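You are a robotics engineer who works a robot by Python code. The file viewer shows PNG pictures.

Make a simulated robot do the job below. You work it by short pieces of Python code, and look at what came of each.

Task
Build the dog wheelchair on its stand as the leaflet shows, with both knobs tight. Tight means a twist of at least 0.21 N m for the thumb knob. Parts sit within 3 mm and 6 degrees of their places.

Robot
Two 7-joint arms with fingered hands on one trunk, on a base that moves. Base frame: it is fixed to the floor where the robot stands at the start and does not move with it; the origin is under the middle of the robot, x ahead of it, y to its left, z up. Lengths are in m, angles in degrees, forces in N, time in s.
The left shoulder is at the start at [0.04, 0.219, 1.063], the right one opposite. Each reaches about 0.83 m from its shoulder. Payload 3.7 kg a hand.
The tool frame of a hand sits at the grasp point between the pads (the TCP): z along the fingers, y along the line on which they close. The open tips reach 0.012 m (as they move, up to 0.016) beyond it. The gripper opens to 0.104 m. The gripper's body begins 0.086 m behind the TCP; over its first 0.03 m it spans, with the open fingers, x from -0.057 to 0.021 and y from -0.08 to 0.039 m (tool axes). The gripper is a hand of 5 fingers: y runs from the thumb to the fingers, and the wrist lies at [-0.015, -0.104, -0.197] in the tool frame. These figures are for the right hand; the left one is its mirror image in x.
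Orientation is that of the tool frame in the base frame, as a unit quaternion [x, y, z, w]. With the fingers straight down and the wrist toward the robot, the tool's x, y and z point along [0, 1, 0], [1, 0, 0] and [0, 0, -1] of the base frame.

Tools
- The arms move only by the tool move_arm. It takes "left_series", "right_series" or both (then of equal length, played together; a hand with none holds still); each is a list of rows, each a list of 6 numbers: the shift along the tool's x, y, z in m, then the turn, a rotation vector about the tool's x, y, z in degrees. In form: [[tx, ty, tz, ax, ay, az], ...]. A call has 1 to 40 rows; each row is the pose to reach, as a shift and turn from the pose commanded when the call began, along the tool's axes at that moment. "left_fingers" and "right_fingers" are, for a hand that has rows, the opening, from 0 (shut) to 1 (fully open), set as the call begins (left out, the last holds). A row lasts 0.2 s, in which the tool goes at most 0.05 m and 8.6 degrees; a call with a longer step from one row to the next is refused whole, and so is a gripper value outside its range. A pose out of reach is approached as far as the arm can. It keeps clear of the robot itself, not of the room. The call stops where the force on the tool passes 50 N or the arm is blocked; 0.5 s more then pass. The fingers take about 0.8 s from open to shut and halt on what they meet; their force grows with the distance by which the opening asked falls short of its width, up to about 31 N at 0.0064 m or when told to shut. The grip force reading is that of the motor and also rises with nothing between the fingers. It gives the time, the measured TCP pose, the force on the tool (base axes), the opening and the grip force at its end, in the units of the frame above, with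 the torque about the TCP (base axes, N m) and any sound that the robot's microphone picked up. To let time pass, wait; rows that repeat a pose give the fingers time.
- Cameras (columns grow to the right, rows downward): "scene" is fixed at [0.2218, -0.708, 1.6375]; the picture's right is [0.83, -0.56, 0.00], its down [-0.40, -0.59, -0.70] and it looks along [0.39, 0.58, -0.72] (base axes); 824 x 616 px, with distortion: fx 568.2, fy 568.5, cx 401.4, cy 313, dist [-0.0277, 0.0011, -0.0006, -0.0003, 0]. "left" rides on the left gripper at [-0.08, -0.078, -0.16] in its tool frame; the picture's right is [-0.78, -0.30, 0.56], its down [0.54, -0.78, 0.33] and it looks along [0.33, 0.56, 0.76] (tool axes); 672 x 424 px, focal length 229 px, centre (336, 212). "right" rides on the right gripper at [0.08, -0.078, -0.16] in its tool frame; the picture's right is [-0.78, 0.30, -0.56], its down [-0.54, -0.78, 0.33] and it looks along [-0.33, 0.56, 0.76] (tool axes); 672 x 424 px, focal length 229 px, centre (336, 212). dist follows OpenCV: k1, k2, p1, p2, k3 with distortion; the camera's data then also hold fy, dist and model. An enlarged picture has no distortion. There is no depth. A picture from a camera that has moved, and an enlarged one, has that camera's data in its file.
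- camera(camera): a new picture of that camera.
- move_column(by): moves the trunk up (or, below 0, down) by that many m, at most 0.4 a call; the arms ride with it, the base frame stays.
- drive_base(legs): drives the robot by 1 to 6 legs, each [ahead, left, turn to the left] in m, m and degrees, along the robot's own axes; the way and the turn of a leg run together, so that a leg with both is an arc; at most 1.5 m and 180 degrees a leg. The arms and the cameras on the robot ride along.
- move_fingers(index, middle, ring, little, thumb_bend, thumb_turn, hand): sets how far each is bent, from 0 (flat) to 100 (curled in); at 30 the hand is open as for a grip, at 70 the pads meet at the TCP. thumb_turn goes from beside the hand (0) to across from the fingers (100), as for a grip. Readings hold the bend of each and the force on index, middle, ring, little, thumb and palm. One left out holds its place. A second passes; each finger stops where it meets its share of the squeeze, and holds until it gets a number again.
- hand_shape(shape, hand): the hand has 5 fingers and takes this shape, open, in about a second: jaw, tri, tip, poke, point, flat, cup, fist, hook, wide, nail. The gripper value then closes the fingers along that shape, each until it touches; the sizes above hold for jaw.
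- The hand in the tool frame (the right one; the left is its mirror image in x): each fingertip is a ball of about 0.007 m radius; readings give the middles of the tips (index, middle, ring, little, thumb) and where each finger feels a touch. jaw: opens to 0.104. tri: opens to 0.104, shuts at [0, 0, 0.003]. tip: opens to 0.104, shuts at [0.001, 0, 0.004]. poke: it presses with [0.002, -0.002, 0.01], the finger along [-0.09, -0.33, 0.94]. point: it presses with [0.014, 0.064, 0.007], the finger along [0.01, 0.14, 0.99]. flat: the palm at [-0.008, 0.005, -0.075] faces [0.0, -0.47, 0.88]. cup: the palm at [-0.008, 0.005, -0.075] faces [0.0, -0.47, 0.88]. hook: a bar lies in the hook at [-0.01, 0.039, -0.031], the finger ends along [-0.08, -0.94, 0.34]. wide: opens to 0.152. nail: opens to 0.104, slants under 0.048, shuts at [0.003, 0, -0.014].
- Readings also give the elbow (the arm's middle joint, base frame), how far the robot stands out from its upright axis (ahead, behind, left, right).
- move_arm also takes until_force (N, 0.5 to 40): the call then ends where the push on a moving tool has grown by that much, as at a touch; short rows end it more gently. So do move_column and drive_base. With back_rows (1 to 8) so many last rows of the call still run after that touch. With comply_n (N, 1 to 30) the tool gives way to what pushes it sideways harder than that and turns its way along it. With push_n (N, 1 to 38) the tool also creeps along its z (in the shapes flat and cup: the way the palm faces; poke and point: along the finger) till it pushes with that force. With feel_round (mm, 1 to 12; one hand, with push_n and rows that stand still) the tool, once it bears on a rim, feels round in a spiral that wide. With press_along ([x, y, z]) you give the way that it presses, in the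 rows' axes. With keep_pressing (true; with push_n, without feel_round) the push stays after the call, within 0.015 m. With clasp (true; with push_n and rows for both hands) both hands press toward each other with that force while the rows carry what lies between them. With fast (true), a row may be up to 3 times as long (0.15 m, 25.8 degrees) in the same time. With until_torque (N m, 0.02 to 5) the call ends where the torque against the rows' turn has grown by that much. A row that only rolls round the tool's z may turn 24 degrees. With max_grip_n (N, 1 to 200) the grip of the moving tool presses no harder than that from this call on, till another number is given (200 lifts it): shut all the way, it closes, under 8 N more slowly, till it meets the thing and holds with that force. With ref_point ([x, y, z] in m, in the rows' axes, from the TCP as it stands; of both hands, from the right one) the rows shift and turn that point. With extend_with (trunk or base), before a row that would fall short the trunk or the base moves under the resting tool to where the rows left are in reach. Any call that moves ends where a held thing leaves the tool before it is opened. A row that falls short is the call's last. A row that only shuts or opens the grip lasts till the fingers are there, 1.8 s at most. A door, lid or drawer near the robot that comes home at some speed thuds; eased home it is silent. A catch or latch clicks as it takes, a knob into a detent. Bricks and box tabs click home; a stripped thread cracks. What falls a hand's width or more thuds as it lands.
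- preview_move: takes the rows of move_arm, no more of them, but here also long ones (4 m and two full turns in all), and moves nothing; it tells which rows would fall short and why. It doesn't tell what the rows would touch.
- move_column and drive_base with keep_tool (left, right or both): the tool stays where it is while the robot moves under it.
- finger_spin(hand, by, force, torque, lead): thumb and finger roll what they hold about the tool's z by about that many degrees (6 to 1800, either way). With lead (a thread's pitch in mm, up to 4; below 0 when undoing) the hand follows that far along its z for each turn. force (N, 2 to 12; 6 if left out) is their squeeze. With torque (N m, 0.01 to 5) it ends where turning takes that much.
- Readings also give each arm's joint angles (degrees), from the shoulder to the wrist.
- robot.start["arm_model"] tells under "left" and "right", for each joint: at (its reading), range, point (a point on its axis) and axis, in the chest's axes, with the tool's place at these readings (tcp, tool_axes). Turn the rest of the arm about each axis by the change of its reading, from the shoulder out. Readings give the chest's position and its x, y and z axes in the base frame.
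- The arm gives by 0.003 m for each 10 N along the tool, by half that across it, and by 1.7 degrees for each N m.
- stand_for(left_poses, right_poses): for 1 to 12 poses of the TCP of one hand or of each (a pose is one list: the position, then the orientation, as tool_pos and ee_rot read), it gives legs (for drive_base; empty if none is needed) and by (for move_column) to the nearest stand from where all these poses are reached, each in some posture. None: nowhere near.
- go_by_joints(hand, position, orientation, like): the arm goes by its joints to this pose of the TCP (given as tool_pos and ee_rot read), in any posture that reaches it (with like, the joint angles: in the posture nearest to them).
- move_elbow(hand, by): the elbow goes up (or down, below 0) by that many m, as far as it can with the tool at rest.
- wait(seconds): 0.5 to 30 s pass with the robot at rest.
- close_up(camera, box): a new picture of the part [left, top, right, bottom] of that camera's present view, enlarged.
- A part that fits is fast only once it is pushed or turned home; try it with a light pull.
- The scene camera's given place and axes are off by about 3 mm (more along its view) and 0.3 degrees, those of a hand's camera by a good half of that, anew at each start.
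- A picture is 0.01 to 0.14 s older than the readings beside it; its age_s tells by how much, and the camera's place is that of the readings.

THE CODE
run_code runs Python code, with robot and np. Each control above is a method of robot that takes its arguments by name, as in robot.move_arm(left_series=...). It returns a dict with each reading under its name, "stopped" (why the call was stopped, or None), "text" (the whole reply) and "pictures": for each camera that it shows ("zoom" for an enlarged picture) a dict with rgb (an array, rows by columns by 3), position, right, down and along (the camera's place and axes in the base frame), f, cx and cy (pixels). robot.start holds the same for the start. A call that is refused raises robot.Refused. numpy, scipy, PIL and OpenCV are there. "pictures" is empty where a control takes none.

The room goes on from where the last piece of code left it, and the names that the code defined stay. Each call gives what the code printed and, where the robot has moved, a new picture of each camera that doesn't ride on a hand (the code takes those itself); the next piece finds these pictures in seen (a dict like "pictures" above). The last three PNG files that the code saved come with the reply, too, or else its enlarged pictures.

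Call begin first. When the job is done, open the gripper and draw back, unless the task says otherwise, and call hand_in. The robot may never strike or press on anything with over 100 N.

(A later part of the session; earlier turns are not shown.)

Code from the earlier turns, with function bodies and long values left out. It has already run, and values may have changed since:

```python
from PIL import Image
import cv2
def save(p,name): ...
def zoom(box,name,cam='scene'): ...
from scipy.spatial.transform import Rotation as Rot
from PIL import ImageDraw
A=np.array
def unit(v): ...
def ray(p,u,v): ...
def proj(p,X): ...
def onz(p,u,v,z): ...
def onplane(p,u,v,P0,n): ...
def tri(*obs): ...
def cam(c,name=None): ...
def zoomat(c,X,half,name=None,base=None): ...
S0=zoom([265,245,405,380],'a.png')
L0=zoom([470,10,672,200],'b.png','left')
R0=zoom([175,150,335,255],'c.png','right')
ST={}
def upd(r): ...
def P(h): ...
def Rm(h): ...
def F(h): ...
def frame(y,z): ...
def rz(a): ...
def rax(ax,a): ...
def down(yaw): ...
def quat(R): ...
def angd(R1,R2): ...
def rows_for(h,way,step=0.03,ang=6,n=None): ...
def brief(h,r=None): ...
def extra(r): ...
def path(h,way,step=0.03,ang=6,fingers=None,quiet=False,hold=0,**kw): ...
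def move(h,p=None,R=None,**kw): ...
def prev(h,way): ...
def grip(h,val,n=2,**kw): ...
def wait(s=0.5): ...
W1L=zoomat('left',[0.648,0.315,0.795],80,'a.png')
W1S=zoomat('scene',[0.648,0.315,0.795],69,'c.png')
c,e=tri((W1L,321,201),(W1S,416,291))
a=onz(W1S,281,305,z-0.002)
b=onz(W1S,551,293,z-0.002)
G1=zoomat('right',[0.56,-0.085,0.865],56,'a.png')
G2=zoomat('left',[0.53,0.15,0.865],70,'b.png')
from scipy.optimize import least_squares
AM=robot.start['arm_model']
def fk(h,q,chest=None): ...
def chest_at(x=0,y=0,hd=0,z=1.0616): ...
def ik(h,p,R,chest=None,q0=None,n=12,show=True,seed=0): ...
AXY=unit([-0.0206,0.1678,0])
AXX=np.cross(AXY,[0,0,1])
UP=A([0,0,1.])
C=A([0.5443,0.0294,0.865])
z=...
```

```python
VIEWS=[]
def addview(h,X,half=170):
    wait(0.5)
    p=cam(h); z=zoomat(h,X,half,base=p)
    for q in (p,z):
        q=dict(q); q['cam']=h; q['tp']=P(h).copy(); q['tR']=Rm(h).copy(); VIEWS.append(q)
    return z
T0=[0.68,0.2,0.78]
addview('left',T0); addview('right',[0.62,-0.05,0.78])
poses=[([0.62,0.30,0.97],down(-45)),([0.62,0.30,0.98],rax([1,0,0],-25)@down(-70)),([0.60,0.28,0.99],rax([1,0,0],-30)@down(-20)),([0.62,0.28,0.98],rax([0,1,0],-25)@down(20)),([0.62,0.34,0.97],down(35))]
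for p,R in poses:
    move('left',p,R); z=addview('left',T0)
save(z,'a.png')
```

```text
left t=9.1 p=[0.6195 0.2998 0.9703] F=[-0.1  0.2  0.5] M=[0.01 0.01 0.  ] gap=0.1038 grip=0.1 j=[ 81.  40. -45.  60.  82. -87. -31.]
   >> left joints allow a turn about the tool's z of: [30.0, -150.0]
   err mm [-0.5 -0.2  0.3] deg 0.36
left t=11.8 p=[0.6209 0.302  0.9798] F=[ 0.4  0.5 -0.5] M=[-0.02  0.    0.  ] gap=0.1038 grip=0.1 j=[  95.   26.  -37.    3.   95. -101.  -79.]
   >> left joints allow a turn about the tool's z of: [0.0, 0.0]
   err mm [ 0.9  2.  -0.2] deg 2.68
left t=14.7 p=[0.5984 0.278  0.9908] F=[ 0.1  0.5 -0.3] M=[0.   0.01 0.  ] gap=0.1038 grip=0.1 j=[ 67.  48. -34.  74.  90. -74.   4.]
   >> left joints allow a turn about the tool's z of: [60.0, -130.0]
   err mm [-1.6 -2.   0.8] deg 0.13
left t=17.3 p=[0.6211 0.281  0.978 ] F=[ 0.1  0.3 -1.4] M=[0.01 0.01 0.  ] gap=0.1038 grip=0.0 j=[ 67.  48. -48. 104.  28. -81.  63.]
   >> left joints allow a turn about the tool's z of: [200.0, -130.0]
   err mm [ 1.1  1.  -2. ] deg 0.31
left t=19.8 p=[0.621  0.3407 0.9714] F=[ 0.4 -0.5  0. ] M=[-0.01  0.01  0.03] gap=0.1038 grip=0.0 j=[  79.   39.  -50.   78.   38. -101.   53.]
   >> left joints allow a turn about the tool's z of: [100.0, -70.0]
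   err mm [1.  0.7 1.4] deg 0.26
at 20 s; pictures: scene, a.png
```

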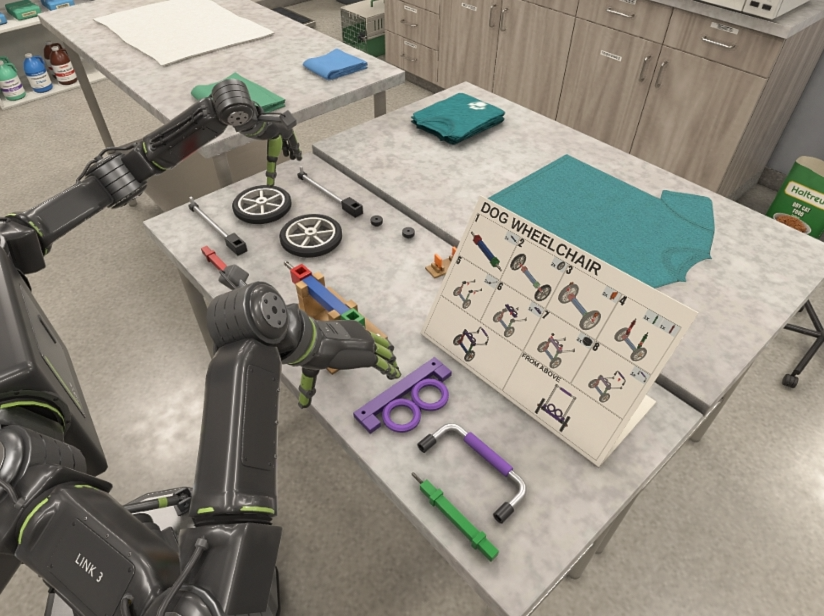

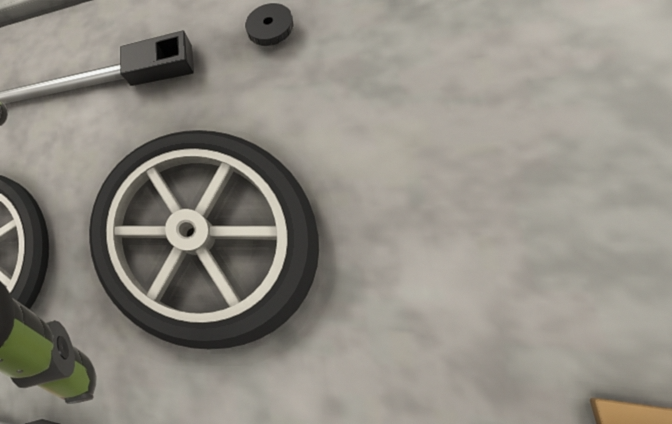

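```python
move('left',[0.50,0.45,1.0],down(0)); addview('left',T0)
T1=[0.68,0.08,0.78]
poses=[([0.55,-0.10,1.0],down(10)),([0.58,-0.02,0.99],down(45)),([0.58,0.0,1.0],rax([1,0,0],25)@down(65)),([0.58,-0.02,1.0],rax([1,0,0],30)@down(20)),([0.60,0.0,1.0],rax([0,1,0],-25)@down(-15)),([0.58,-0.04,0.99],down(-25))]
for p,R in poses:
    move('right',p,R); z=addview('right',T1)
save(z,'a.png')
```

```text
left t=22.5 p=[0.4996 0.4502 1.0003] F=[0.3 0.4 0.1] M=[-0.03  0.    0.01] gap=0.1038 grip=0.0 j=[ 69.  71. -36.  92.  74. -88.  14.]
   >> left joints allow a turn about the tool's z of: [80.0, -140.0]
   err mm [-0.4  0.2  0.3] deg 0.23
right t=25.2 p=[ 0.5491 -0.1006  1.0004] F=[ 1.1  0.3 -0.7] M=[ 0.01 -0.02  0.01] gap=0.1037 grip=0.0 j=[ 106.   34.  -87.   96. -105.   78. -126.]
   >> right joints allow a turn about the tool's z of: [120.0, -30.0]
   err mm [-0.9 -0.6  0.4] deg 0.45
right t=27.9 p=[ 0.5789 -0.0198  0.992 ] F=[-1.   0.6  0.7] M=[ 0.02 -0.03 -0.01] gap=0.1037 grip=0.0 j=[  99.   24.  -81.   77.  -91.   67. -170.]
   >> right joints allow a turn about the tool's z of: [130.0, 0.0]
   err mm [-1.1  0.2  2. ] deg 0.51
right t=29.2 p=[ 0.5783 -0.0175  0.9939] F=[-0.4 -0.2 -0.2] M=[ 0.02  0.03 -0.01] gap=0.1037 grip=0.0 j=[  98.   24.  -78.   77.  -90.   67. -172.]
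   >> right hand out of reach, approached as far as the arm can: row 2 (row 2: joint 7 at its end (1 is at the shoulder); short by 0.005 m and 7.0 degrees) | right joints allow a turn about the tool's z of: [130.0, 0.0]
   err mm [ -1.7 -17.5  -6.1] deg 28.08
right t=31.4 p=[ 0.5798 -0.0204  1.0001] F=[-0.1  0.5 -0.3] M=[ 0.    0.05 -0.01] gap=0.1037 grip=0.0 j=[  91.   35.  -75.   91. -100.   52. -132.]
   >> right joints allow a turn about the tool's z of: [120.0, -20.0]
   err mm [-0.2 -0.4  0.1] deg 0.3
right t=34.0 p=[0.601  0.0014 0.998 ] F=[0.3 0.9 0.4] M=[ 0.02 -0.01  0.04] gap=0.1037 grip=0.1 j=[ 102.   13.  -90.   92. -140.   90.  -85.]
   >> right joints allow a turn about the tool's z of: [100.0, -70.0]
   err mm [ 1.   1.4 -2. ] deg 0.38
right t=35.8 p=[ 0.5785 -0.0385  0.9918] F=[ 0.7 -0.4  0.4] M=[0.02 0.02 0.01] gap=0.1037 grip=0.1 j=[ 102.   12.  -84.   78. -118.  100.  -94.]
   >> right joints allow a turn about the tool's z of: [60.0, -70.0]
   err mm [-1.5  1.5  1.8] deg 0.63
at 36 s; pictures: scene, a.png
```

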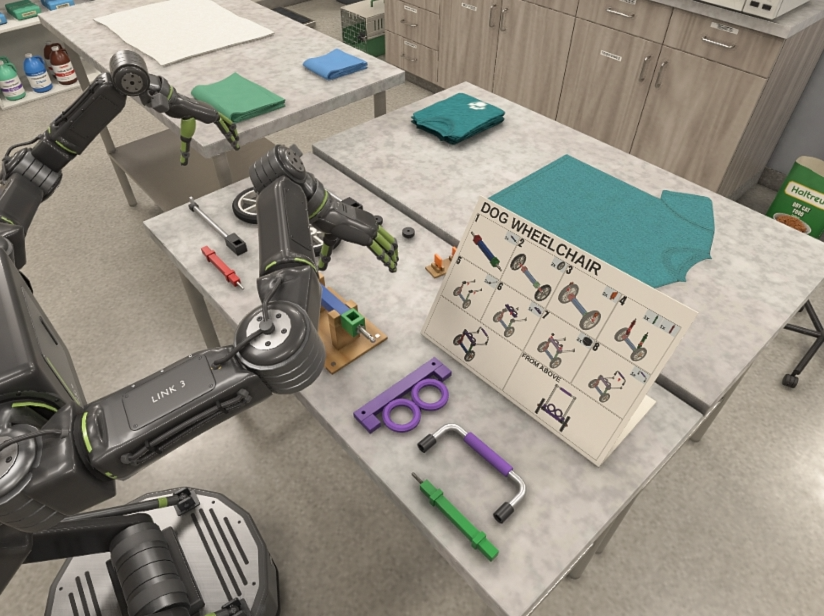

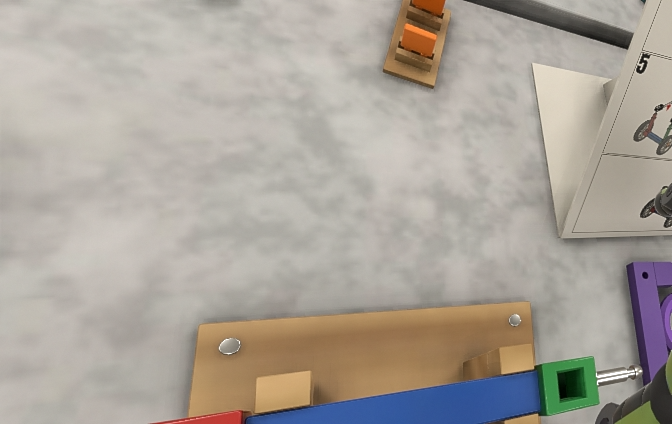

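```python
move('right',[0.42,-0.27,1.02],down(-10))
move('right',[0.30,-0.42,0.90],down(-10))
Sf=cam('scene')
for X,half in(([0.68,0.15,0.78],130),([0.58,-0.3,0.78],150),([0.6,0.42,0.78],110)):
    q=dict(zoomat('scene',X,half,base=Sf)); q['cam']='scene'; VIEWS.append(q)
def ortho(p,z,x0=0.35,x1=0.95,y0=-0.62,y1=0.7,res=0.001,gray=True):
    xs=np.arange(x1,x0,-res); ys=np.arange(y1,y0,-res)
    X=np.stack(np.broadcast_arrays(xs[:,None],ys[None,:],z),-1)
    uv=proj(p,X).astype(np.float32); dep=(X-p['position'])@p['along']
    uv[dep<0.03]=-1000
    im=cv2.remap(p['rgb'],uv[...,0]-0.0,uv[...,1]-0.0,cv2.INTER_LINEAR,borderValue=0)
    return im
ims=[ortho(VIEWS[i],0.777) for i in (5,len(VIEWS)-3,len(VIEWS)-4)]
Image.fromarray(np.vstack(ims)).resize((990,1350)).save('a.png'); print(len(VIEWS))
```

```text
right t=38.8 p=[ 0.4217 -0.2718  1.0203] F=[-0.2 -0.1 -0.1] M=[-0.01 -0.01  0.  ] gap=0.1037 grip=0.0 j=[ 105.   67.  -74.  125. -102.   97. -116.]
   >> right joints allow a turn about the tool's z of: [310.0, -40.0]
   err mm [ 1.7 -1.8  0.3] deg 0.41
right t=41.5 p=[ 0.2988 -0.4202  0.8994] F=[-1.2  0.4 -0.9] M=[-0.03 -0.02 -0.05] gap=0.1037 grip=0.1 j=[  94.  116.  -82.  138. -103.   68. -144.]
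   >> right joints allow a turn about the tool's z of: [20.0, -10.0]
   err mm [-1.2 -0.2 -0.6] deg 0.22
31
at 42 s; pictures: scene, a.png
```

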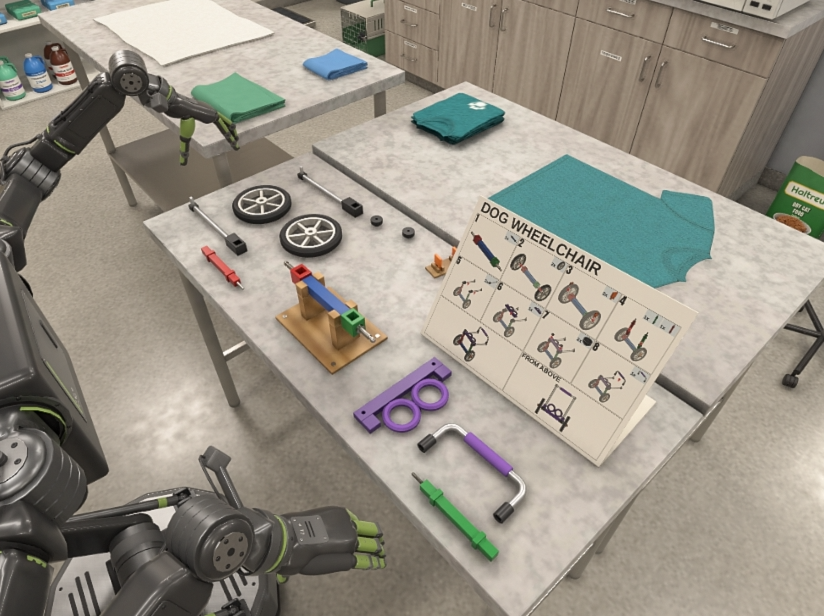

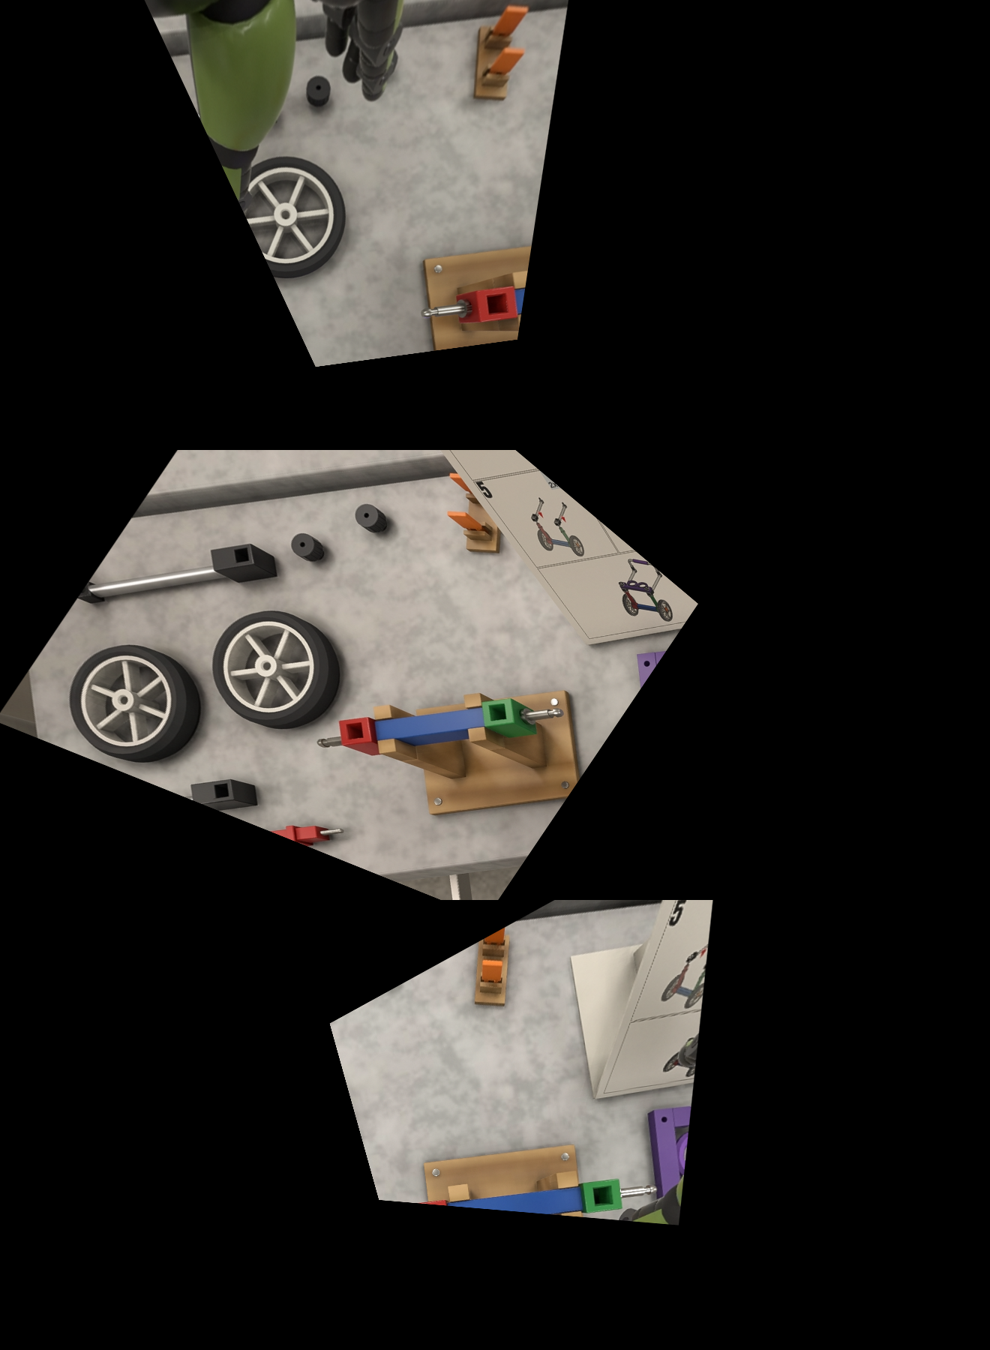

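```python
def ortho(p,z,x0=0.35,x1=0.95,y0=-0.62,y1=0.7,res=0.001):
    xs=np.arange(x1,x0,-res); ys=np.arange(y1,y0,-res)
    X=np.stack(np.broadcast_arrays(xs[:,None],ys[None,:],z),-1)
    uv=proj(p,X).astype(np.float32); dep=(X-p['position'])@p['along']
    uv[dep<0.03]=-1000
    return cv2.remap(p['rgb'],uv[...,0]-0.5,uv[...,1]-0.5,cv2.INTER_LINEAR,borderValue=0)
def camR(p): return np.column_stack([p['right'],p['down'],p['along']])
def corr(p,x):
    q=dict(p); R=camR(p); q['position']=A(p['position'])+R@x[:3]*1e-3
    R2=R@Rot.from_rotvec(np.radians(x[3:])).as_matrix(); q['right'],q['down'],q['along']=R2.T; return q
def matches(views,zt):
    G=[];OK=[]
    for p in views:
        o=ortho(p,zt).astype(np.float32); g=o.mean(2); med=np.median(g[(g>110)])
        sat=(o.max(2)-o.min(2))/(g+1)
        bp=cv2.GaussianBlur(g,(0,0),1.5)-cv2.GaussianBlur(g,(0,0),8)
        bad=(g<0.72*med)|(sat>0.17)|(np.abs(bp)>14)
        bad=cv2.dilate(bad.astype(np.uint8),np.ones((7,7)))
        OK.append(cv2.boxFilter(bad.astype(np.float32),-1,(49,49))<1e-4); G.append(bp)
    M=[]; hs=20; sr=9
    for i in range(35,565,22):
      for j in range(35,1285,22):
        vs=[k for k in range(len(views)) if OK[k][i,j]]
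        for a in range(len(vs)):
          for b in range(a+1,len(vs)):
            ka,kb=vs[a],vs[b]
            t=G[ka][i-hs:i+hs+1,j-hs:j+hs+1]; s=G[kb][i-hs-sr:i+hs+sr+1,j-hs-sr:j+hs+sr+1]
            c=cv2.matchTemplate(s,t,cv2.TM_CCOEFF_NORMED); _,mx,_,(u,v)=cv2.minMaxLoc(c)
            if mx<0.85 or min(u,v)<1 or max(u,v)>2*sr-1: continue
            du=0.5*(c[v,u-1]-c[v,u+1])/(c[v,u-1]-2*mx+c[v,u+1]); dv=0.5*(c[v-1,u]-c[v+1,u])/(c[v-1,u]-2*mx+c[v+1,u])
            Xa=A([0.95-i*.001,0.7-j*.001,zt]); Xb=Xa-A([v+dv-sr,u+du-sr,0])*.001
            M.append((ka,kb,views[ka]['position'],Xa,Xb))
    return M
M=matches(VIEWS,0.777); print(len(M))
CI={'left':0,'right':1,'scene':2}
ka=A([m[0] for m in M]); kb=A([m[1] for m in M]); Xa=A([m[3] for m in M]); Xb=A([m[4] for m in M])
VP=A([v['position'] for v in VIEWS]); VR=A([camR(v) for v in VIEWS]); VC=A([CI[v['cam']] for v in VIEWS])
da=np.einsum('nji,nj->ni',VR[ka],Xa-VP[ka]); db=np.einsum('nji,nj->ni',VR[kb],Xb-VP[kb])
def ba_res(x,prior=True):
    xs=x[:18].reshape(3,6); zt=0.777+x[18]*1e-3
    Pn=VP+np.einsum('nij,nj->ni',VR,xs[VC,:3]*1e-3); Rn=VR@Rot.from_rotvec(np.radians(xs[VC,3:])).as_matrix()
    def hit(k,d):
        w=np.einsum('nij,nj->ni',Rn[k],d); return Pn[k]+w*((zt-Pn[k][:,2])/w[:,2])[:,None]
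    e=((hit(ka,da)-hit(kb,db))[:,:2]*1000)
    if not prior: return e
    return np.r_[e.ravel(),(xs/A([[2,2,2,.2,.2,.2]]*2+[[3,3,4,.3,.3,.3]])).ravel()*1.5]
print('before',np.sqrt((ba_res(np.zeros(19),False)**2).mean()))
s=least_squares(ba_res,np.zeros(19),loss='soft_l1',f_scale=0.5)
e=ba_res(s.x,False); print('after',np.sqrt((e**2).mean()),np.median(np.abs(e))); print(s.x[:18].reshape(3,6),0.777+s.x[18]*1e-3)
for k in range(len(VIEWS)):
    ee=np.r_[e[ka==k],-e[kb==k]]
    print(k,VIEWS[k]['cam'],len(ee),ee.mean(0).round(2) if len(ee) else '')
```

```text
19701
before 2.2427140241731798
after 1.0435972197560865 0.6544364586619777
[[ 2.9203  0.0792  2.3719  0.0556 -0.0742  0.0976]
 [ 0.3986 -5.0916 -4.7216 -0.4042 -0.047  -0.0683]
 [-0.5883  1.6085 -1.5488  0.0481 -0.0464  0.531 ]] 0.7785479465149288
0 left 1705 [-0.53 -0.19]
1 left 1217 [-0.48 -0.27]
2 right 862 [ 0.9 -0.8]
3 right 636 [ 0.91 -0.75]
4 left 1838 [0.56 0.61]
5 left 1387 [0.54 0.54]
6 left 1711 [0.55 1.01]
7 left 1592 [0.54 1.12]
8 left 1848 [ 0.11 -1.15]
9 left 1747 [ 0.14 -1.12]
10 left 1017 [0.86 0.07]
11 left 853 [ 0.9  -0.04]
12 left 664 [-0.35  0.29]
13 left 428 [-0.3   0.21]
14 left 1438 [-0.   -0.69]
15 left 1304 [-0.02 -0.72]
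16 right 1518 [-0.21 -0.59]
17 right 1547 [-0.22 -0.56]
18 right 1507 [-0.28  1.59]
19 right 1347 [-0.29  1.61]
20 right 1406 [-0.13  0.88]
21 right 1240 [-0.12  0.96]
22 right 1397 [ 0.06 -0.21]
23 right 1222 [ 0.07 -0.26]
24 right 1603 [-1.18  0.4 ]
25 right 1495 [-1.22  0.41]
26 right 1559 [ 0.07 -1.26]
27 right 1412 [ 0.05 -1.24]
28 scene 1534 [ 0.02 -0.05]
29 scene 44 [-0.05  0.08]
30 scene 324 [0.  0.1]
at 42 s; pictures: none, as the robot has not moved
```

```python
VG=A([k//2 if k<28 else 14 for k in range(len(VIEWS))])
sub=np.random.default_rng(0).choice(len(M),5000,replace=False)
sub=np.unique(np.r_[sub,np.where((kb>=29))[0]])
def ba2(x,prior=True):
    xs=x[:18].reshape(3,6); zt=0.777+x[18]*1e-3; pv=np.vstack([x[19:].reshape(14,6),np.zeros(6)])
    tot=xs[VC]+pv[VG]
    Pn=VP+np.einsum('nij,nj->ni',VR,tot[:,:3]*1e-3); Rn=VR@Rot.from_rotvec(np.radians(tot[:,3:])).as_matrix()
    def hit(k,d):
        w=np.einsum('nij,nj->ni',Rn[k],d); return Pn[k]+w*((zt-Pn[k][:,2])/w[:,2])[:,None]
    e=((hit(ka[sub],da[sub])-hit(kb[sub],db[sub]))[:,:2]*1000)
    if not prior: return e
    e=e.ravel()/0.6; e=np.sign(e)*np.sqrt(2*(np.sqrt(1+4*e*e)-1))/2
    return np.r_[e,(xs/A([[1.7,1.7,1.7,.17,.17,.17]]*2+[[3,3,4,.3,.3,.3]])).ravel(),(pv[:14]/A([.7,.7,.7,.15,.15,.15])).ravel()]
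s2=least_squares(ba2,np.zeros(19+84))
e=ba2(s2.x,False); print(np.sqrt((e**2).mean()),np.median(np.abs(e))); print(s2.x[:18].reshape(3,6).round(2),0.777+s2.x[18]*1e-3); print(s2.x[19:].reshape(14,6).round(2))
print(np.sqrt(np.diag(np.linalg.inv(s2.jac.T@s2.jac)))[:19].round(2))
```

```text
0.2234270990741158 0.10389298107451282
[[ 0.56  0.33  2.15  0.08  0.16  0.03]
 [-0.41 -2.49 -3.6  -0.06 -0.03  0.  ]
 [-2.13  3.37  1.6   0.17 -0.01  0.47]] 0.7795474069837228
[[-0.27  0.2  -0.17  0.01 -0.03  0.06]
 [-0.23 -0.05 -0.19 -0.01 -0.08 -0.03]
 [ 0.76 -0.49 -0.49  0.01  0.04  0.04]
 [ 0.75 -0.43  0.59  0.1   0.02 -0.1 ]
 [-0.31  0.32  0.92 -0.03  0.03 -0.03]
 [-1.06  0.04 -0.92 -0.03  0.06  0.02]
 [ 0.17  0.35  0.11  0.07  0.03  0.  ]
 [ 0.05  0.05  0.33 -0.07 -0.02  0.04]
 [ 0.05 -0.72 -0.07  0.03 -0.02 -0.04]
 [ 0.71  1.06 -0.14 -0.02  0.06 -0.01]
 [ 1.17  0.66 -0.53 -0.01 -0.03  0.04]
 [-0.52 -0.17  0.91 -0.05  0.02 -0.01]
 [-0.08 -0.44 -1.01  0.05  0.12  0.04]
 [-1.18 -0.76  0.41 -0.04 -0.1   0.  ]]
[0.55 0.54 0.58 0.06 0.06 0.07 0.54 0.59 0.62 0.06 0.06 0.07 1.2  0.88 1.66 0.02 0.05 0.05 0.88]
at 42 s; pictures: none, as the robot has not moved
```

```python
CAL={c:s2.x[:18].reshape(3,6)[i] for c,i in CI.items()}; PV=np.vstack([s2.x[19:].reshape(14,6),np.zeros(6)]); ZT=0.7795
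CV=[corr(v,CAL[v['cam']]+PV[VG[k]]) for k,v in enumerate(VIEWS)]
def cam(c,name=None):
    p=corr(robot.camera(camera=c)['pictures'][c],CAL[c]); p['cam']=c
    if name: save(p,name)
    return p
def zoom(box,name=None,c='scene'):
    p=corr(robot.close_up(camera=c,box=[float(b) for b in box])['pictures']['zoom'],CAL[c]); p['cam']=c
    if name: save(p,name)
    return p
def zoomat(c,X,half,name=None,base=None):
    p=base or cam(c); u,v=proj(p,X); H,W=p['rgb'].shape[:2]
    hw=half; hh=half*H/W
    u=np.clip(u,hw,W-hw); v=np.clip(v,hh,H-hh)
    return zoom([u-hw,v-hh,u+hw,v+hh],name,c)
G1c=corr(G1,CAL['right']+PV[1]); G2c=corr(G2,CAL['left']+PV[0]); S0c=corr(S0,CAL['scene']); R0c=corr(R0,CAL['right']); L0c=corr(L0,CAL['left'])
def draw(p,name,segs=(),pts=(),scale=1,crop=None,col=(255,255,0)):
    im=Image.fromarray(p['rgb'])
    o=A([0,0])
    if crop is not None: im=im.crop(crop); o=A(crop[:2])
    if scale!=1: im=im.resize((int(im.width*scale),int(im.height*scale)),Image.BICUBIC)
    d=ImageDraw.Draw(im)
    for s in segs:
        uv=(proj(p,A(s))-o)*scale-0.5; d.line([tuple(x) for x in uv],fill=col,width=1)
    for X in pts:
        u,v=(proj(p,A(X))-o)*scale-0.5; d.line([(u-5,v),(u+5,v)],fill=(255,0,255)); d.line([(u,v-5),(u,v+5)],fill=(255,0,255))
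    if name: im.save(name)
    return im
def circ(c,n,r,k=36):
    n=unit(n); a=unit(np.cross(n,[0.3,0.5,0.81])); b=np.cross(n,a); t=np.linspace(0,2*np.pi,k+1)
    return A(c)+r*(np.cos(t)[:,None]*a+np.sin(t)[:,None]*b)
def rect(c,ex,ey,hx,hy): c=A(c); return A([c+sx*hx*ex+sy*hy*ey for sx,sy in((1,1),(1,-1),(-1,-1),(-1,1),(1,1))])
def box(c,R,h):
    c=A(c); s=[rect(c+k*h[2]*R[:,2],R[:,0],R[:,1],h[0],h[1]) for k in(1,-1)]
    return s+[A([s[0][i],s[1][i]]) for i in range(4)]
SG=zoomat('scene',[0.556,-0.07,0.87],69,base=Sf); SR=zoomat('scene',[0.532,0.13,0.87],69,base=Sf)
def cropsave(p,X,half,name,scale=3):
    u,v=proj(p,X); c=(int(u-half),int(v-half*.7),int(u+half),int(v+half*.7)); draw(p,name,crop=c,scale=scale); print(name,c)
cropsave(SG,[0.556,-0.07,0.87],130,'a.png'); cropsave(SR,[0.532,0.13,0.87],130,'b.png'); cropsave(CV[5],[0.532,0.13,0.87],130,'c.png')
```

```text
a.png (289, 216, 549, 398)
b.png (286, 220, 546, 402)
c.png (440, -12, 700, 169)
at 42 s; pictures: a.png, b.png, c.png
```

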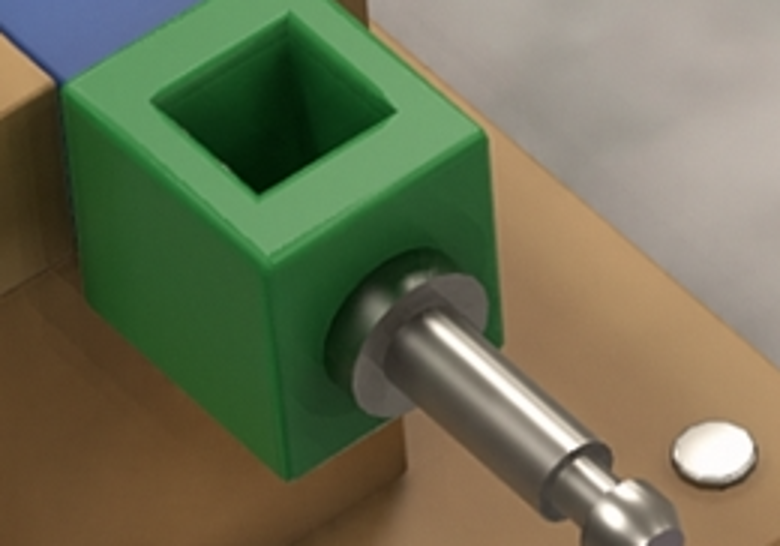

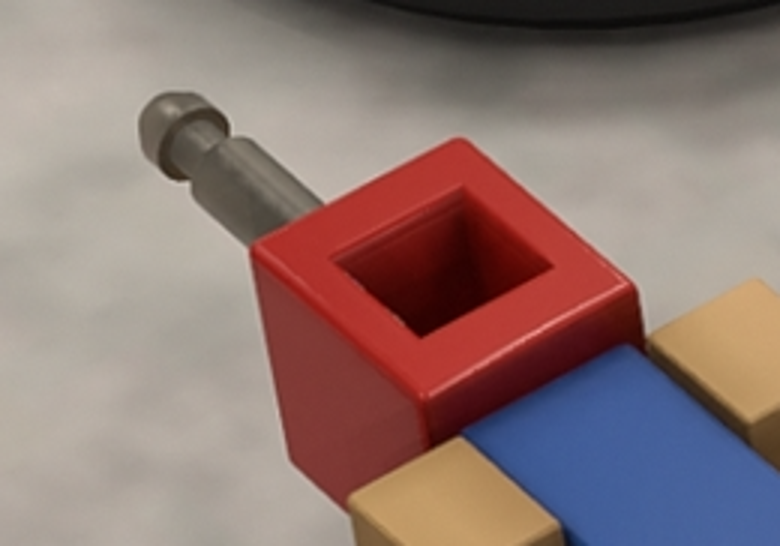

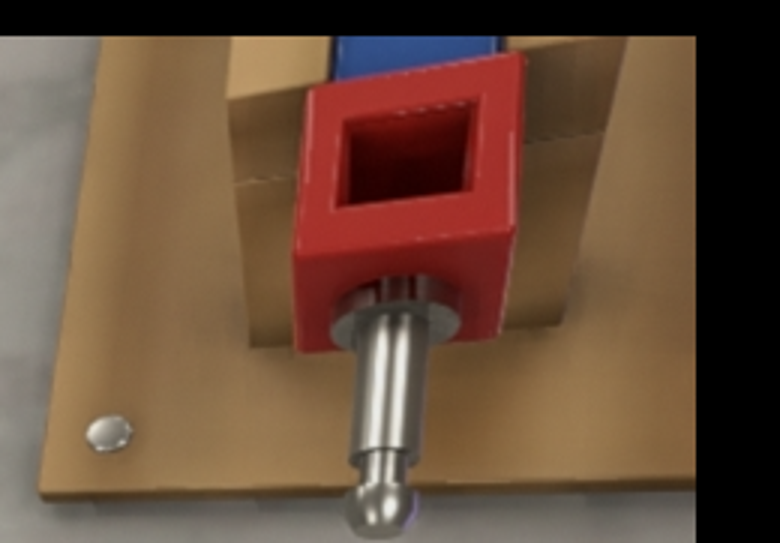

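```python
def ca(u,v): return (SG,289+u/3,216+v/3)
def cb(u,v): return (SR,286+u/3,220+v/3)
def cc(u,v): return (CV[5],440+u/3,-12+v/3)
g=[tri(ca(151,102),(G1c,128,98)),tri(ca(293,12),(G1c,176,45)),tri(ca(399,110),(G1c,267,101)),tri(ca(258,203),(G1c,221,154))]
rr=[tri(cb(331,260),cc(476,192)),tri(cb(463,185),cc(333,209)),tri(cb(554,266),cc(341,119)),tri(cb(422,340),cc(482,94))]
for x in g+rr: print(x)
GC=np.mean([x[0] for x in g],0); RC=np.mean([x[0] for x in rr],0); print(GC,RC,np.linalg.norm(RC-GC),np.degrees(np.arctan2(-(RC-GC)[0],(RC-GC)[1])))
print('tipR',tri((S0c,590,436),(G1c,467,303)))
print('tipL',tri((G2c,279,313),cc(379,532)))
print('collarR',tri(ca(421,345),(G1c,303,211)))
print('shoulderR',tri(ca(576,481),(G1c,412,275)))
```

```text
(array([ 0.5435, -0.0443,  0.8816]), array([0.2893, 0.2893]))
(array([ 0.5621, -0.0417,  0.8819]), array([0.222, 0.222]))
(array([ 0.5632, -0.0612,  0.8829]), array([0.0642, 0.0642]))
(array([ 0.5451, -0.063 ,  0.8815]), array([0.1682, 0.1682]))
(array([0.5224, 0.1233, 0.8819]), array([0.2651, 0.2651]))
(array([0.5408, 0.1259, 0.8823]), array([0.1052, 0.1052]))
(array([0.5429, 0.1076, 0.8823]), array([0.2209, 0.2209]))
(array([0.5245, 0.1047, 0.8825]), array([0.1182, 0.1182]))
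[ 0.5535 -0.0526  0.882 ] [0.5327 0.1154 0.8822] 0.16922518716398804 7.06526266552252
tipR (array([ 0.5602, -0.1142,  0.8655]), array([0.1416, 0.1416]))
tipL (array([0.5252, 0.1763, 0.8632]), array([0.0361, 0.0361]))
collarR (array([ 0.5558, -0.0759,  0.865 ]), array([0.2623, 0.2623]))
shoulderR (array([ 0.5587, -0.1011,  0.8647]), array([0.0971, 0.0971]))
at 42 s; pictures: none, as the robot has not moved
```

```python
YAW=7.06; AXX=rz(YAW)@A([1,0,0.]); AXY=rz(YAW)@A([0,1,0.]); AR=rz(YAW); AO=A([0.5431,0.0314,0.8645])
def ax(x,y,z): return AO+AR@A([x,y,z],float)
def toax(X): return AR.T@(A(X)-AO)
def shape(h,s):
    r=upd(robot.hand_shape(shape=s,hand=h)); print(s,ST[h+'_finger_gap'],A(ST[h+'_fingertips']).tolist()); extra(r)
def tips(h): return A(ST[h+'_fingertips'])
def tipsw(h): return P(h)+tips(h)@Rm(h).T
shape('left','tri')
for g in (0.85,0.5,0.2,0.0,1.0):
    upd(robot.move_arm(left_series=[[0]*6],left_fingers=g)); print(g,ST['left_finger_gap'],tips('left').tolist(),ST['left_bend'])
move('left',[0.56,0.53,0.93],down(10))
W2L=zoomat('left',[0.605,0.499,0.80],100,'a.png'); W2S=zoomat('scene',[0.605,0.499,0.80],69,'b.png')
```

```text
tri 0.1019 [[-0.0091, 0.0584, 0.0023], [0.0087, 0.0587, 0.0035], [0.0258, -0.0081, -0.0523], [0.037, -0.0089, -0.0568], [0.0005, -0.0583, 0.0024]]
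0.85 0.0868 [[-0.0087, 0.0512, 0.0045], [0.009, 0.0504, 0.0027], [0.0254, -0.0073, -0.0544], [0.0371, -0.008, -0.0617], [-0.0006, -0.051, 0.0036]] [36.0, 36.0, 95.0, 96.0, 37.0, 98.0]
0.5 0.0501 [[-0.0079, 0.0333, 0.0047], [0.0087, 0.033, 0.0046], [0.0254, -0.0073, -0.0544], [0.037, -0.0084, -0.0623], [0.0002, -0.0335, 0.0031]] [50.0, 50.0, 95.0, 96.0, 50.0, 100.0]
0.2 0.0169 [[-0.0078, 0.0163, 0.004], [0.008, 0.0163, 0.0038], [0.0244, -0.0067, -0.0559], [0.037, -0.0084, -0.0623], [0.0005, -0.0155, 0.0028]] [63.0, 63.0, 95.0, 96.0, 63.0, 100.0]
0.0 0.0 [[-0.0077, 0.0015, 0.003], [0.0061, 0.0026, 0.0023], [0.0258, -0.007, -0.0588], [0.036, -0.0077, -0.0637], [-0.0006, -0.0047, 0.002]] [71.0, 71.0, 97.0, 98.0, 71.0, 100.0]
1.0 0.0979 [[-0.0097, 0.0579, 0.0026], [0.0088, 0.0585, 0.0044], [0.0248, -0.006, -0.0564], [0.0371, -0.0088, -0.0618], [0.0004, -0.0601, 0.0023]] [30.0, 30.0, 95.0, 96.0, 34.0, 97.0]
left t=54.9 p=[0.5616 0.5307 0.929 ] F=[ 0.7  0.1 -0.4] M=[-0.01  0.06 -0.02] gap=0.0979 grip=0.1 j=[ 69.  64. -42.  70.  66. -77.   8.]
   >> left joints allow a turn about the tool's z of: [50.0, -110.0]
   err mm [ 1.6  0.7 -1. ] deg 0.32
at 55 s; pictures: scene, a.png, b.png
```

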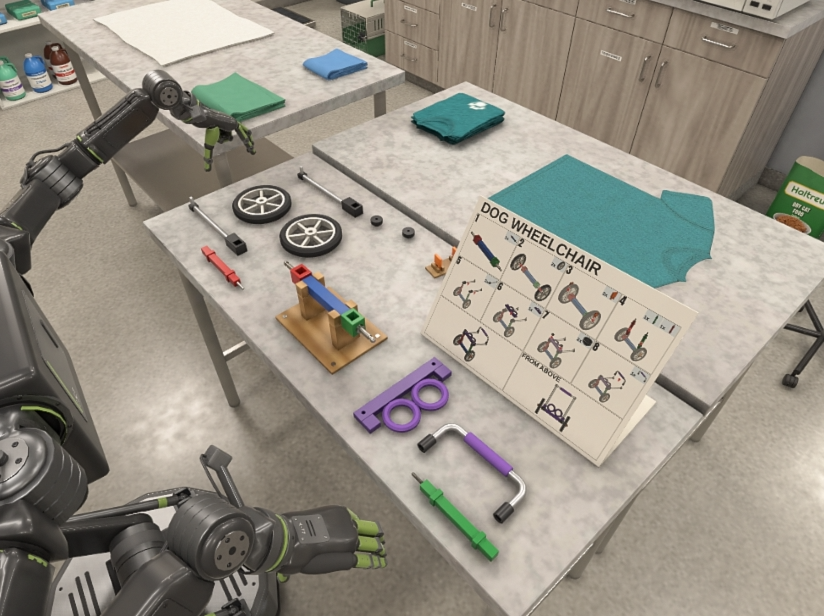

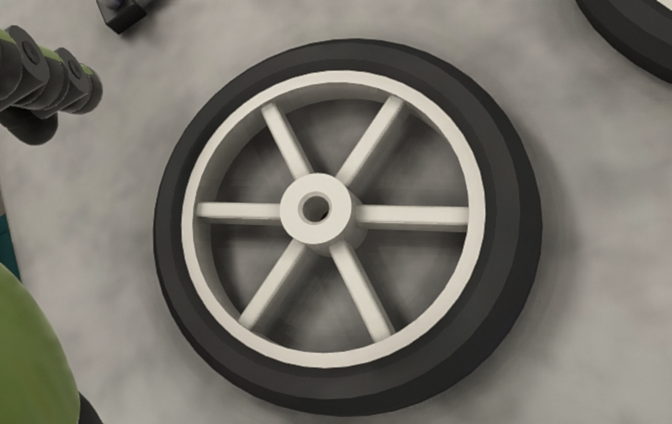

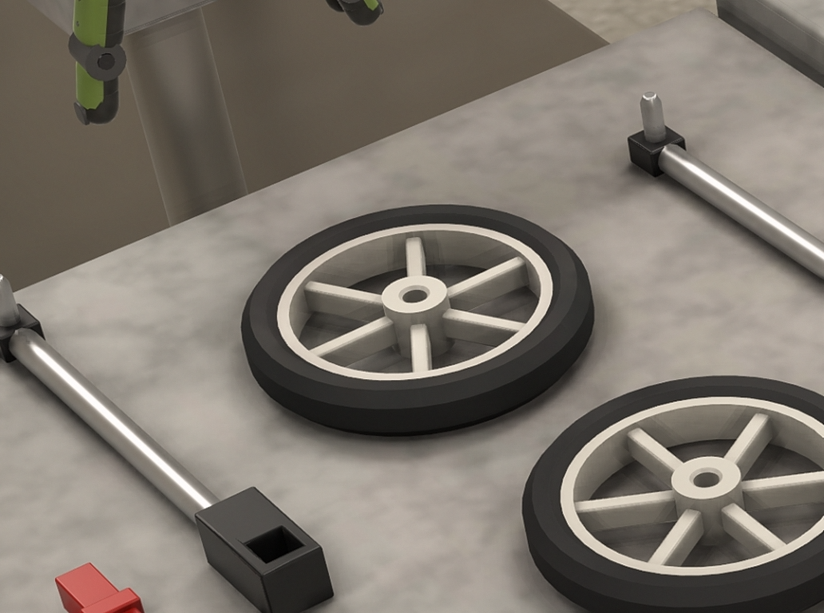

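```python
c2,e=tri((W2L,315.5,208),(W2S,415,295)); print(c2,e)
c1,e=tri((corr(W1L,CAL['left']+PV[0]),321,201),(W2S,706,478)); print(c1,e)
for uv in [(268,104),(397,97),(470,215),(385,338),(243,325),(197,209)]:
    q=onz(W2L,*uv,c2[2]-0.005)-c2; print('spoke',np.degrees(np.arctan2(q[1],q[0])),np.hypot(q[0],q[1]))
def wheel_model(c,n):
    n=unit(n); c=A(c)  # c: middle of the wheel
    return [circ(c+n*0.012,n,0.014),circ(c+n*0.012,n,0.0062),circ(c+n*0.010,n,0.0585),circ(c+n*0.010,n,0.054),circ(c+n*0.006,n,0.075),circ(c-n*0.006,n,0.075)]
draw(W2L,'a.png',wheel_model(c2-UP*0.012,UP),scale=1.5); draw(W2S,'b.png',wheel_model(c2-UP*0.012,UP)+wheel_model(c1-UP*0.012,UP));
```

```text
[0.609  0.5057 0.8013] [0.0058 0.0058]
[0.6506 0.3163 0.8034] [0.1024 0.1024]
spoke 7.016539334975299 0.05424882639619031
spoke -52.29846565953739 0.05406293780642498
spoke -112.51620058372067 0.05411109836109848
spoke -171.538675183399 0.053516630532758944
spoke 127.73747906453289 0.0543201254937216
spoke 67.79784275651203 0.054240540122317764
at 55 s; pictures: a.png, b.png
```

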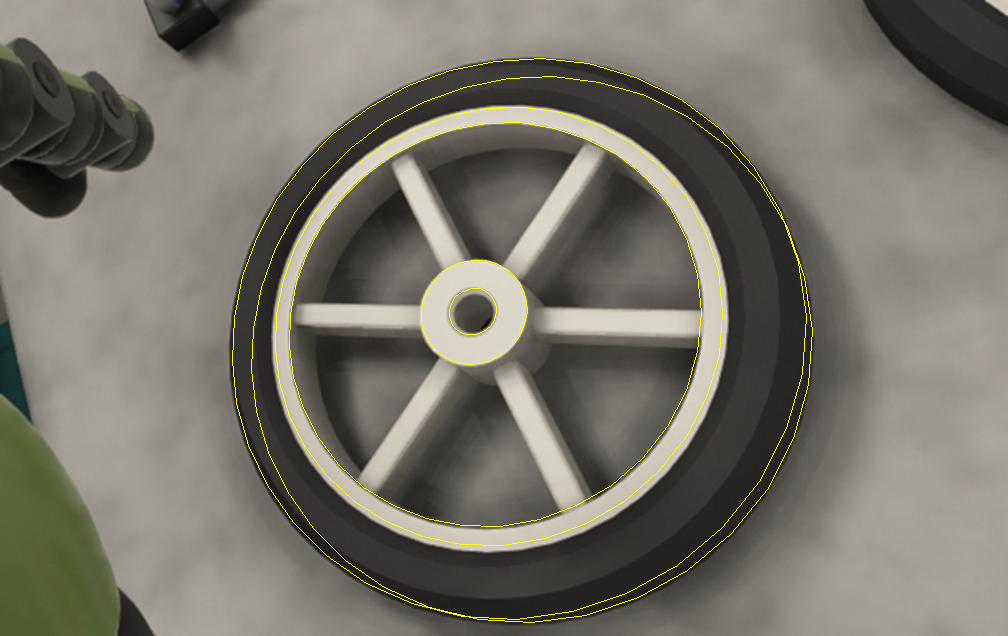

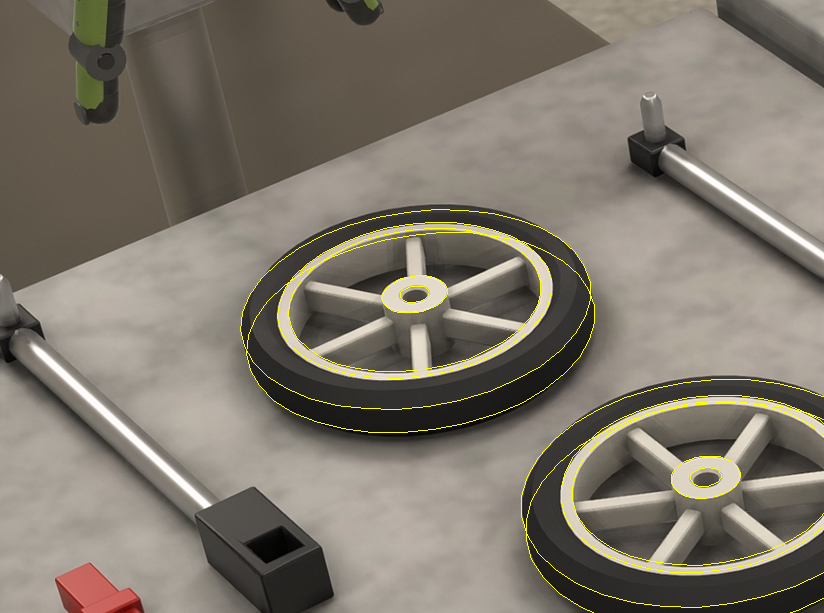

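```python
def tilt(h,R,a):  # lean the wrist toward the index side by a
    return R@rax([0,1,0],a if h=='left' else -a)
def settle(h,p,R,tol=0.0006,n=2,**kw):
    for i in range(n):
        if np.linalg.norm(P(h)-p)<tol and angd(R,Rm(h))<0.4: break
        move(h,p,R,quiet=True,**kw)
    brief(h); print('   err mm',((P(h)-p)*1000).round(1),round(angd(R,Rm(h)),2))
yaw=37.6; Rg=tilt('left',down(yaw),12); pg=A([c2[0],c2[1],ZT+0.015])+rz(yaw)@A([0.030,0,0])
print(Rg)
move('left',pg+UP*0.04,Rg); settle('left',pg+UP*0.04,Rg)
print(tipsw('left'))
p=cam('left'); draw(p,'a.png',wheel_model(c2-UP*0.012,UP),pts=tipsw('left')[[0,1,4]],scale=1.5)
z=zoomat('scene',c2+UP*0.02,69); draw(z,'b.png',pts=tipsw('left')[[0,1,4]]);
```

```text
[[-0.5968  0.7923 -0.1269]
 [ 0.775   0.6101  0.1647]
 [ 0.2079  0.     -0.9781]]
left t=56.8 p=[0.6329 0.5259 0.8341] F=[-0.7  0.3 -0.8] M=[0.02 0.   0.03] gap=0.0979 grip=0.1 j=[ 72.  43. -53.  50.  33. -76.  35.]
   >> left joints allow a turn about the tool's z of: [50.0, -40.0]
   err mm [ 0.2  1.9 -0.4] deg 0.18
left t=57.9 p=[0.6325 0.5233 0.835 ] F=[ 0.1 -0.7  0.3] M=[-0.01 -0.02 -0.01] gap=0.0979 grip=0.1 j=[ 72.  43. -53.  50.  33. -76.  36.]
   err mm [-0.2 -0.7  0.5] 0.1
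[[0.6838 0.5515 0.8305]
 [0.6731 0.5665 0.8326]
 [0.6201 0.5295 0.8953]
 [0.6112 0.5364 0.9032]
 [0.5843 0.4873 0.8328]]
at 58 s; pictures: scene, a.png, b.png
```

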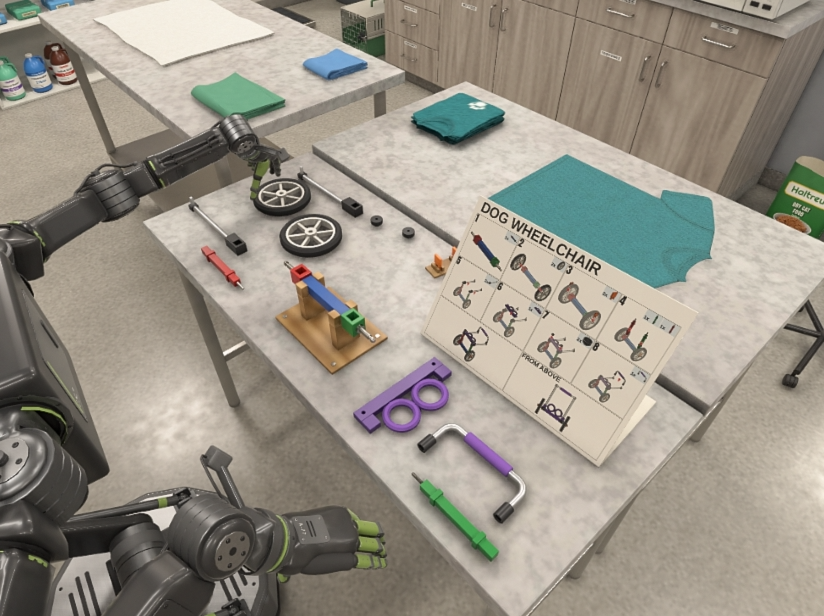

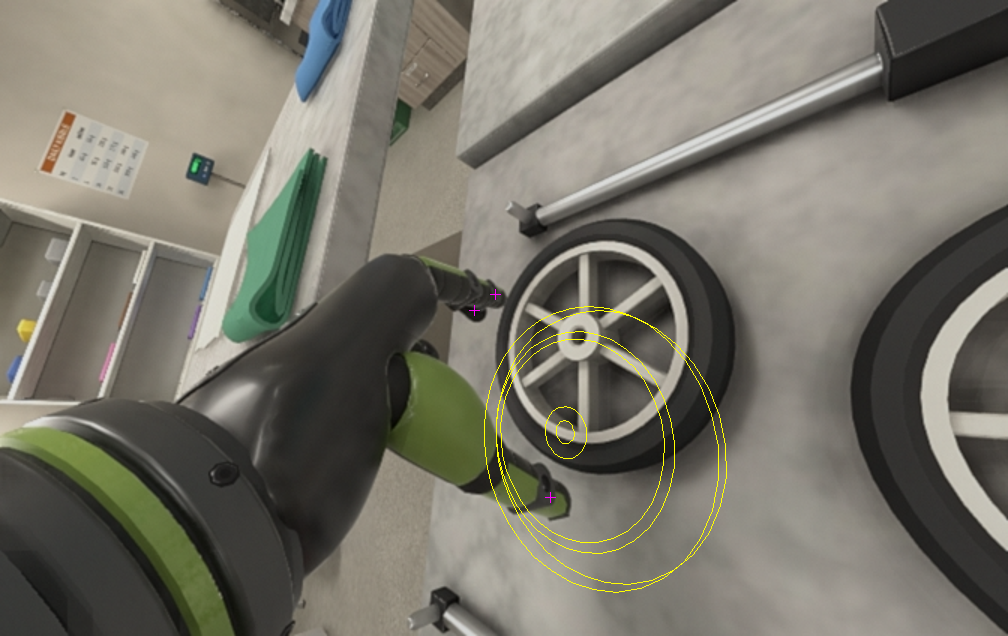

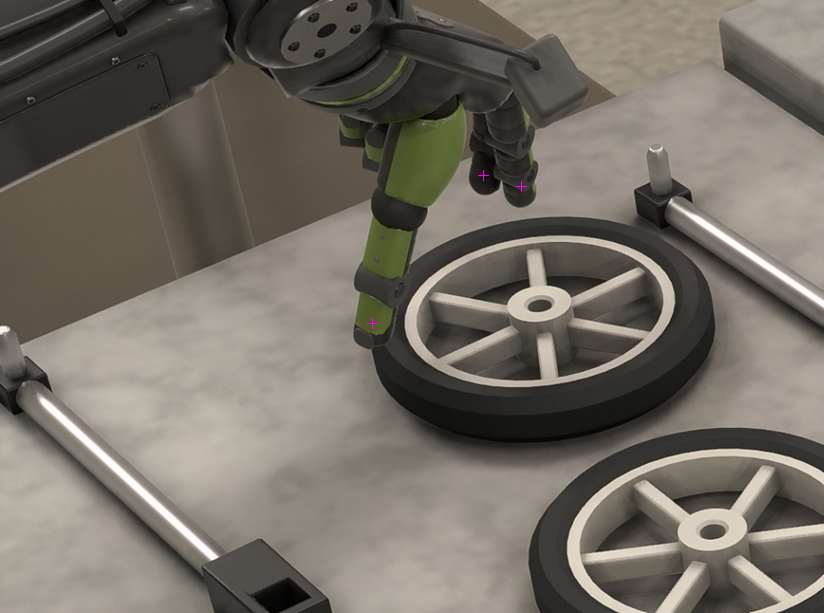

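```python
print(ST['text'])
zs=z; pl=p
c2n,e=tri((pl,578/1.5,336/1.5),(zs,540,305)); print(c2n,e,c2n-c2)
print(onz(zs,540,305,0.8035), onz(zs,713,530,0.8035),c1)
```

```text
t: 57.9
left_tool_pos: [0.6325, 0.5233, 0.835]
left_ee_rot: [0.439, 0.892, 0.047, -0.094]
left_force: [0.1, -0.7, 0.3]
left_moment: [-0.01, -0.02, -0.01]
left_finger_gap: 0.0979
left_grip_force: 0.1
left_shape: tri
left_bend: [30.0, 30.0, 95.0, 96.0, 34.0, 97.0]
left_finger forces: [0.0, 0.0, 0.0, 0.0, 0.0, 0.0]
left_fingertips: [[-0.0097, 0.0579, 0.0026], [0.0088, 0.0585, 0.0044], [0.0248, -0.006, -0.0564], [0.0371, -0.0088, -0.0618], [0.0004, -0.0601, 0.0023]]
left_joint angles: [72.0, 43.2, -53.3, 50.4, 32.9, -76.4, 35.6]
left_elbow: [0.2732, 0.4241, 0.9893]
right_tool_pos: [0.2995, -0.4209, 0.8998]
right_ee_rot: [0.765, 0.644, 0.0, -0.001]
right_force: [-0.1, -0.2, -0.3]
right_moment: [0.02, 0.03, -0.03]
right_finger_gap: 0.1037
right_grip_force: 0.0
right_shape: jaw
right_bend: [30.0, 30.0, 30.0, 30.0, 30.0, 97.0]
right_finger forces: [0.0, 0.1, 0.0, 0.0, 0.0, 0.0]
right_fingertips: [[0.0064, 0.058, 0.0025], [-0.0107, 0.0586, 0.0045], [-0.0282, 0.0598, 0.0005], [-0.0434, 0.0568, -0.0194], [0.0006, -0.0584, 0.0019]]
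right_joint angles: [93.8, 115.7, -81.7, 138.4, -102.9, 68.1, -144.5]
right_elbow: [-0.0781, -0.514, 1.0486]
left joints allow a turn about the tool's z of: [50.0, -40.0]
trunk travel left (down, up): [-0.292, 0.18]
robot x, y, heading: [-0.0008, 0.0022, -0.2]
stands out: [0.697, 0.403, 0.581, 0.578]
chest position: [0.0006, -0.0012, 1.0532]
chest axes: [[1.0, 0.0, -0.0006], [0.0, 1.0, 0.0002], [0.0006, -0.0002, 1.0]]
[0.665  0.5054 0.8017] [0.2475 0.2475] [ 0.056  -0.0004  0.0005]
[0.6642 0.5026 0.8035] [0.6506 0.3161 0.8035] [0.6506 0.3163 0.8034]
at 58 s; pictures: none, as the robot has not moved
```

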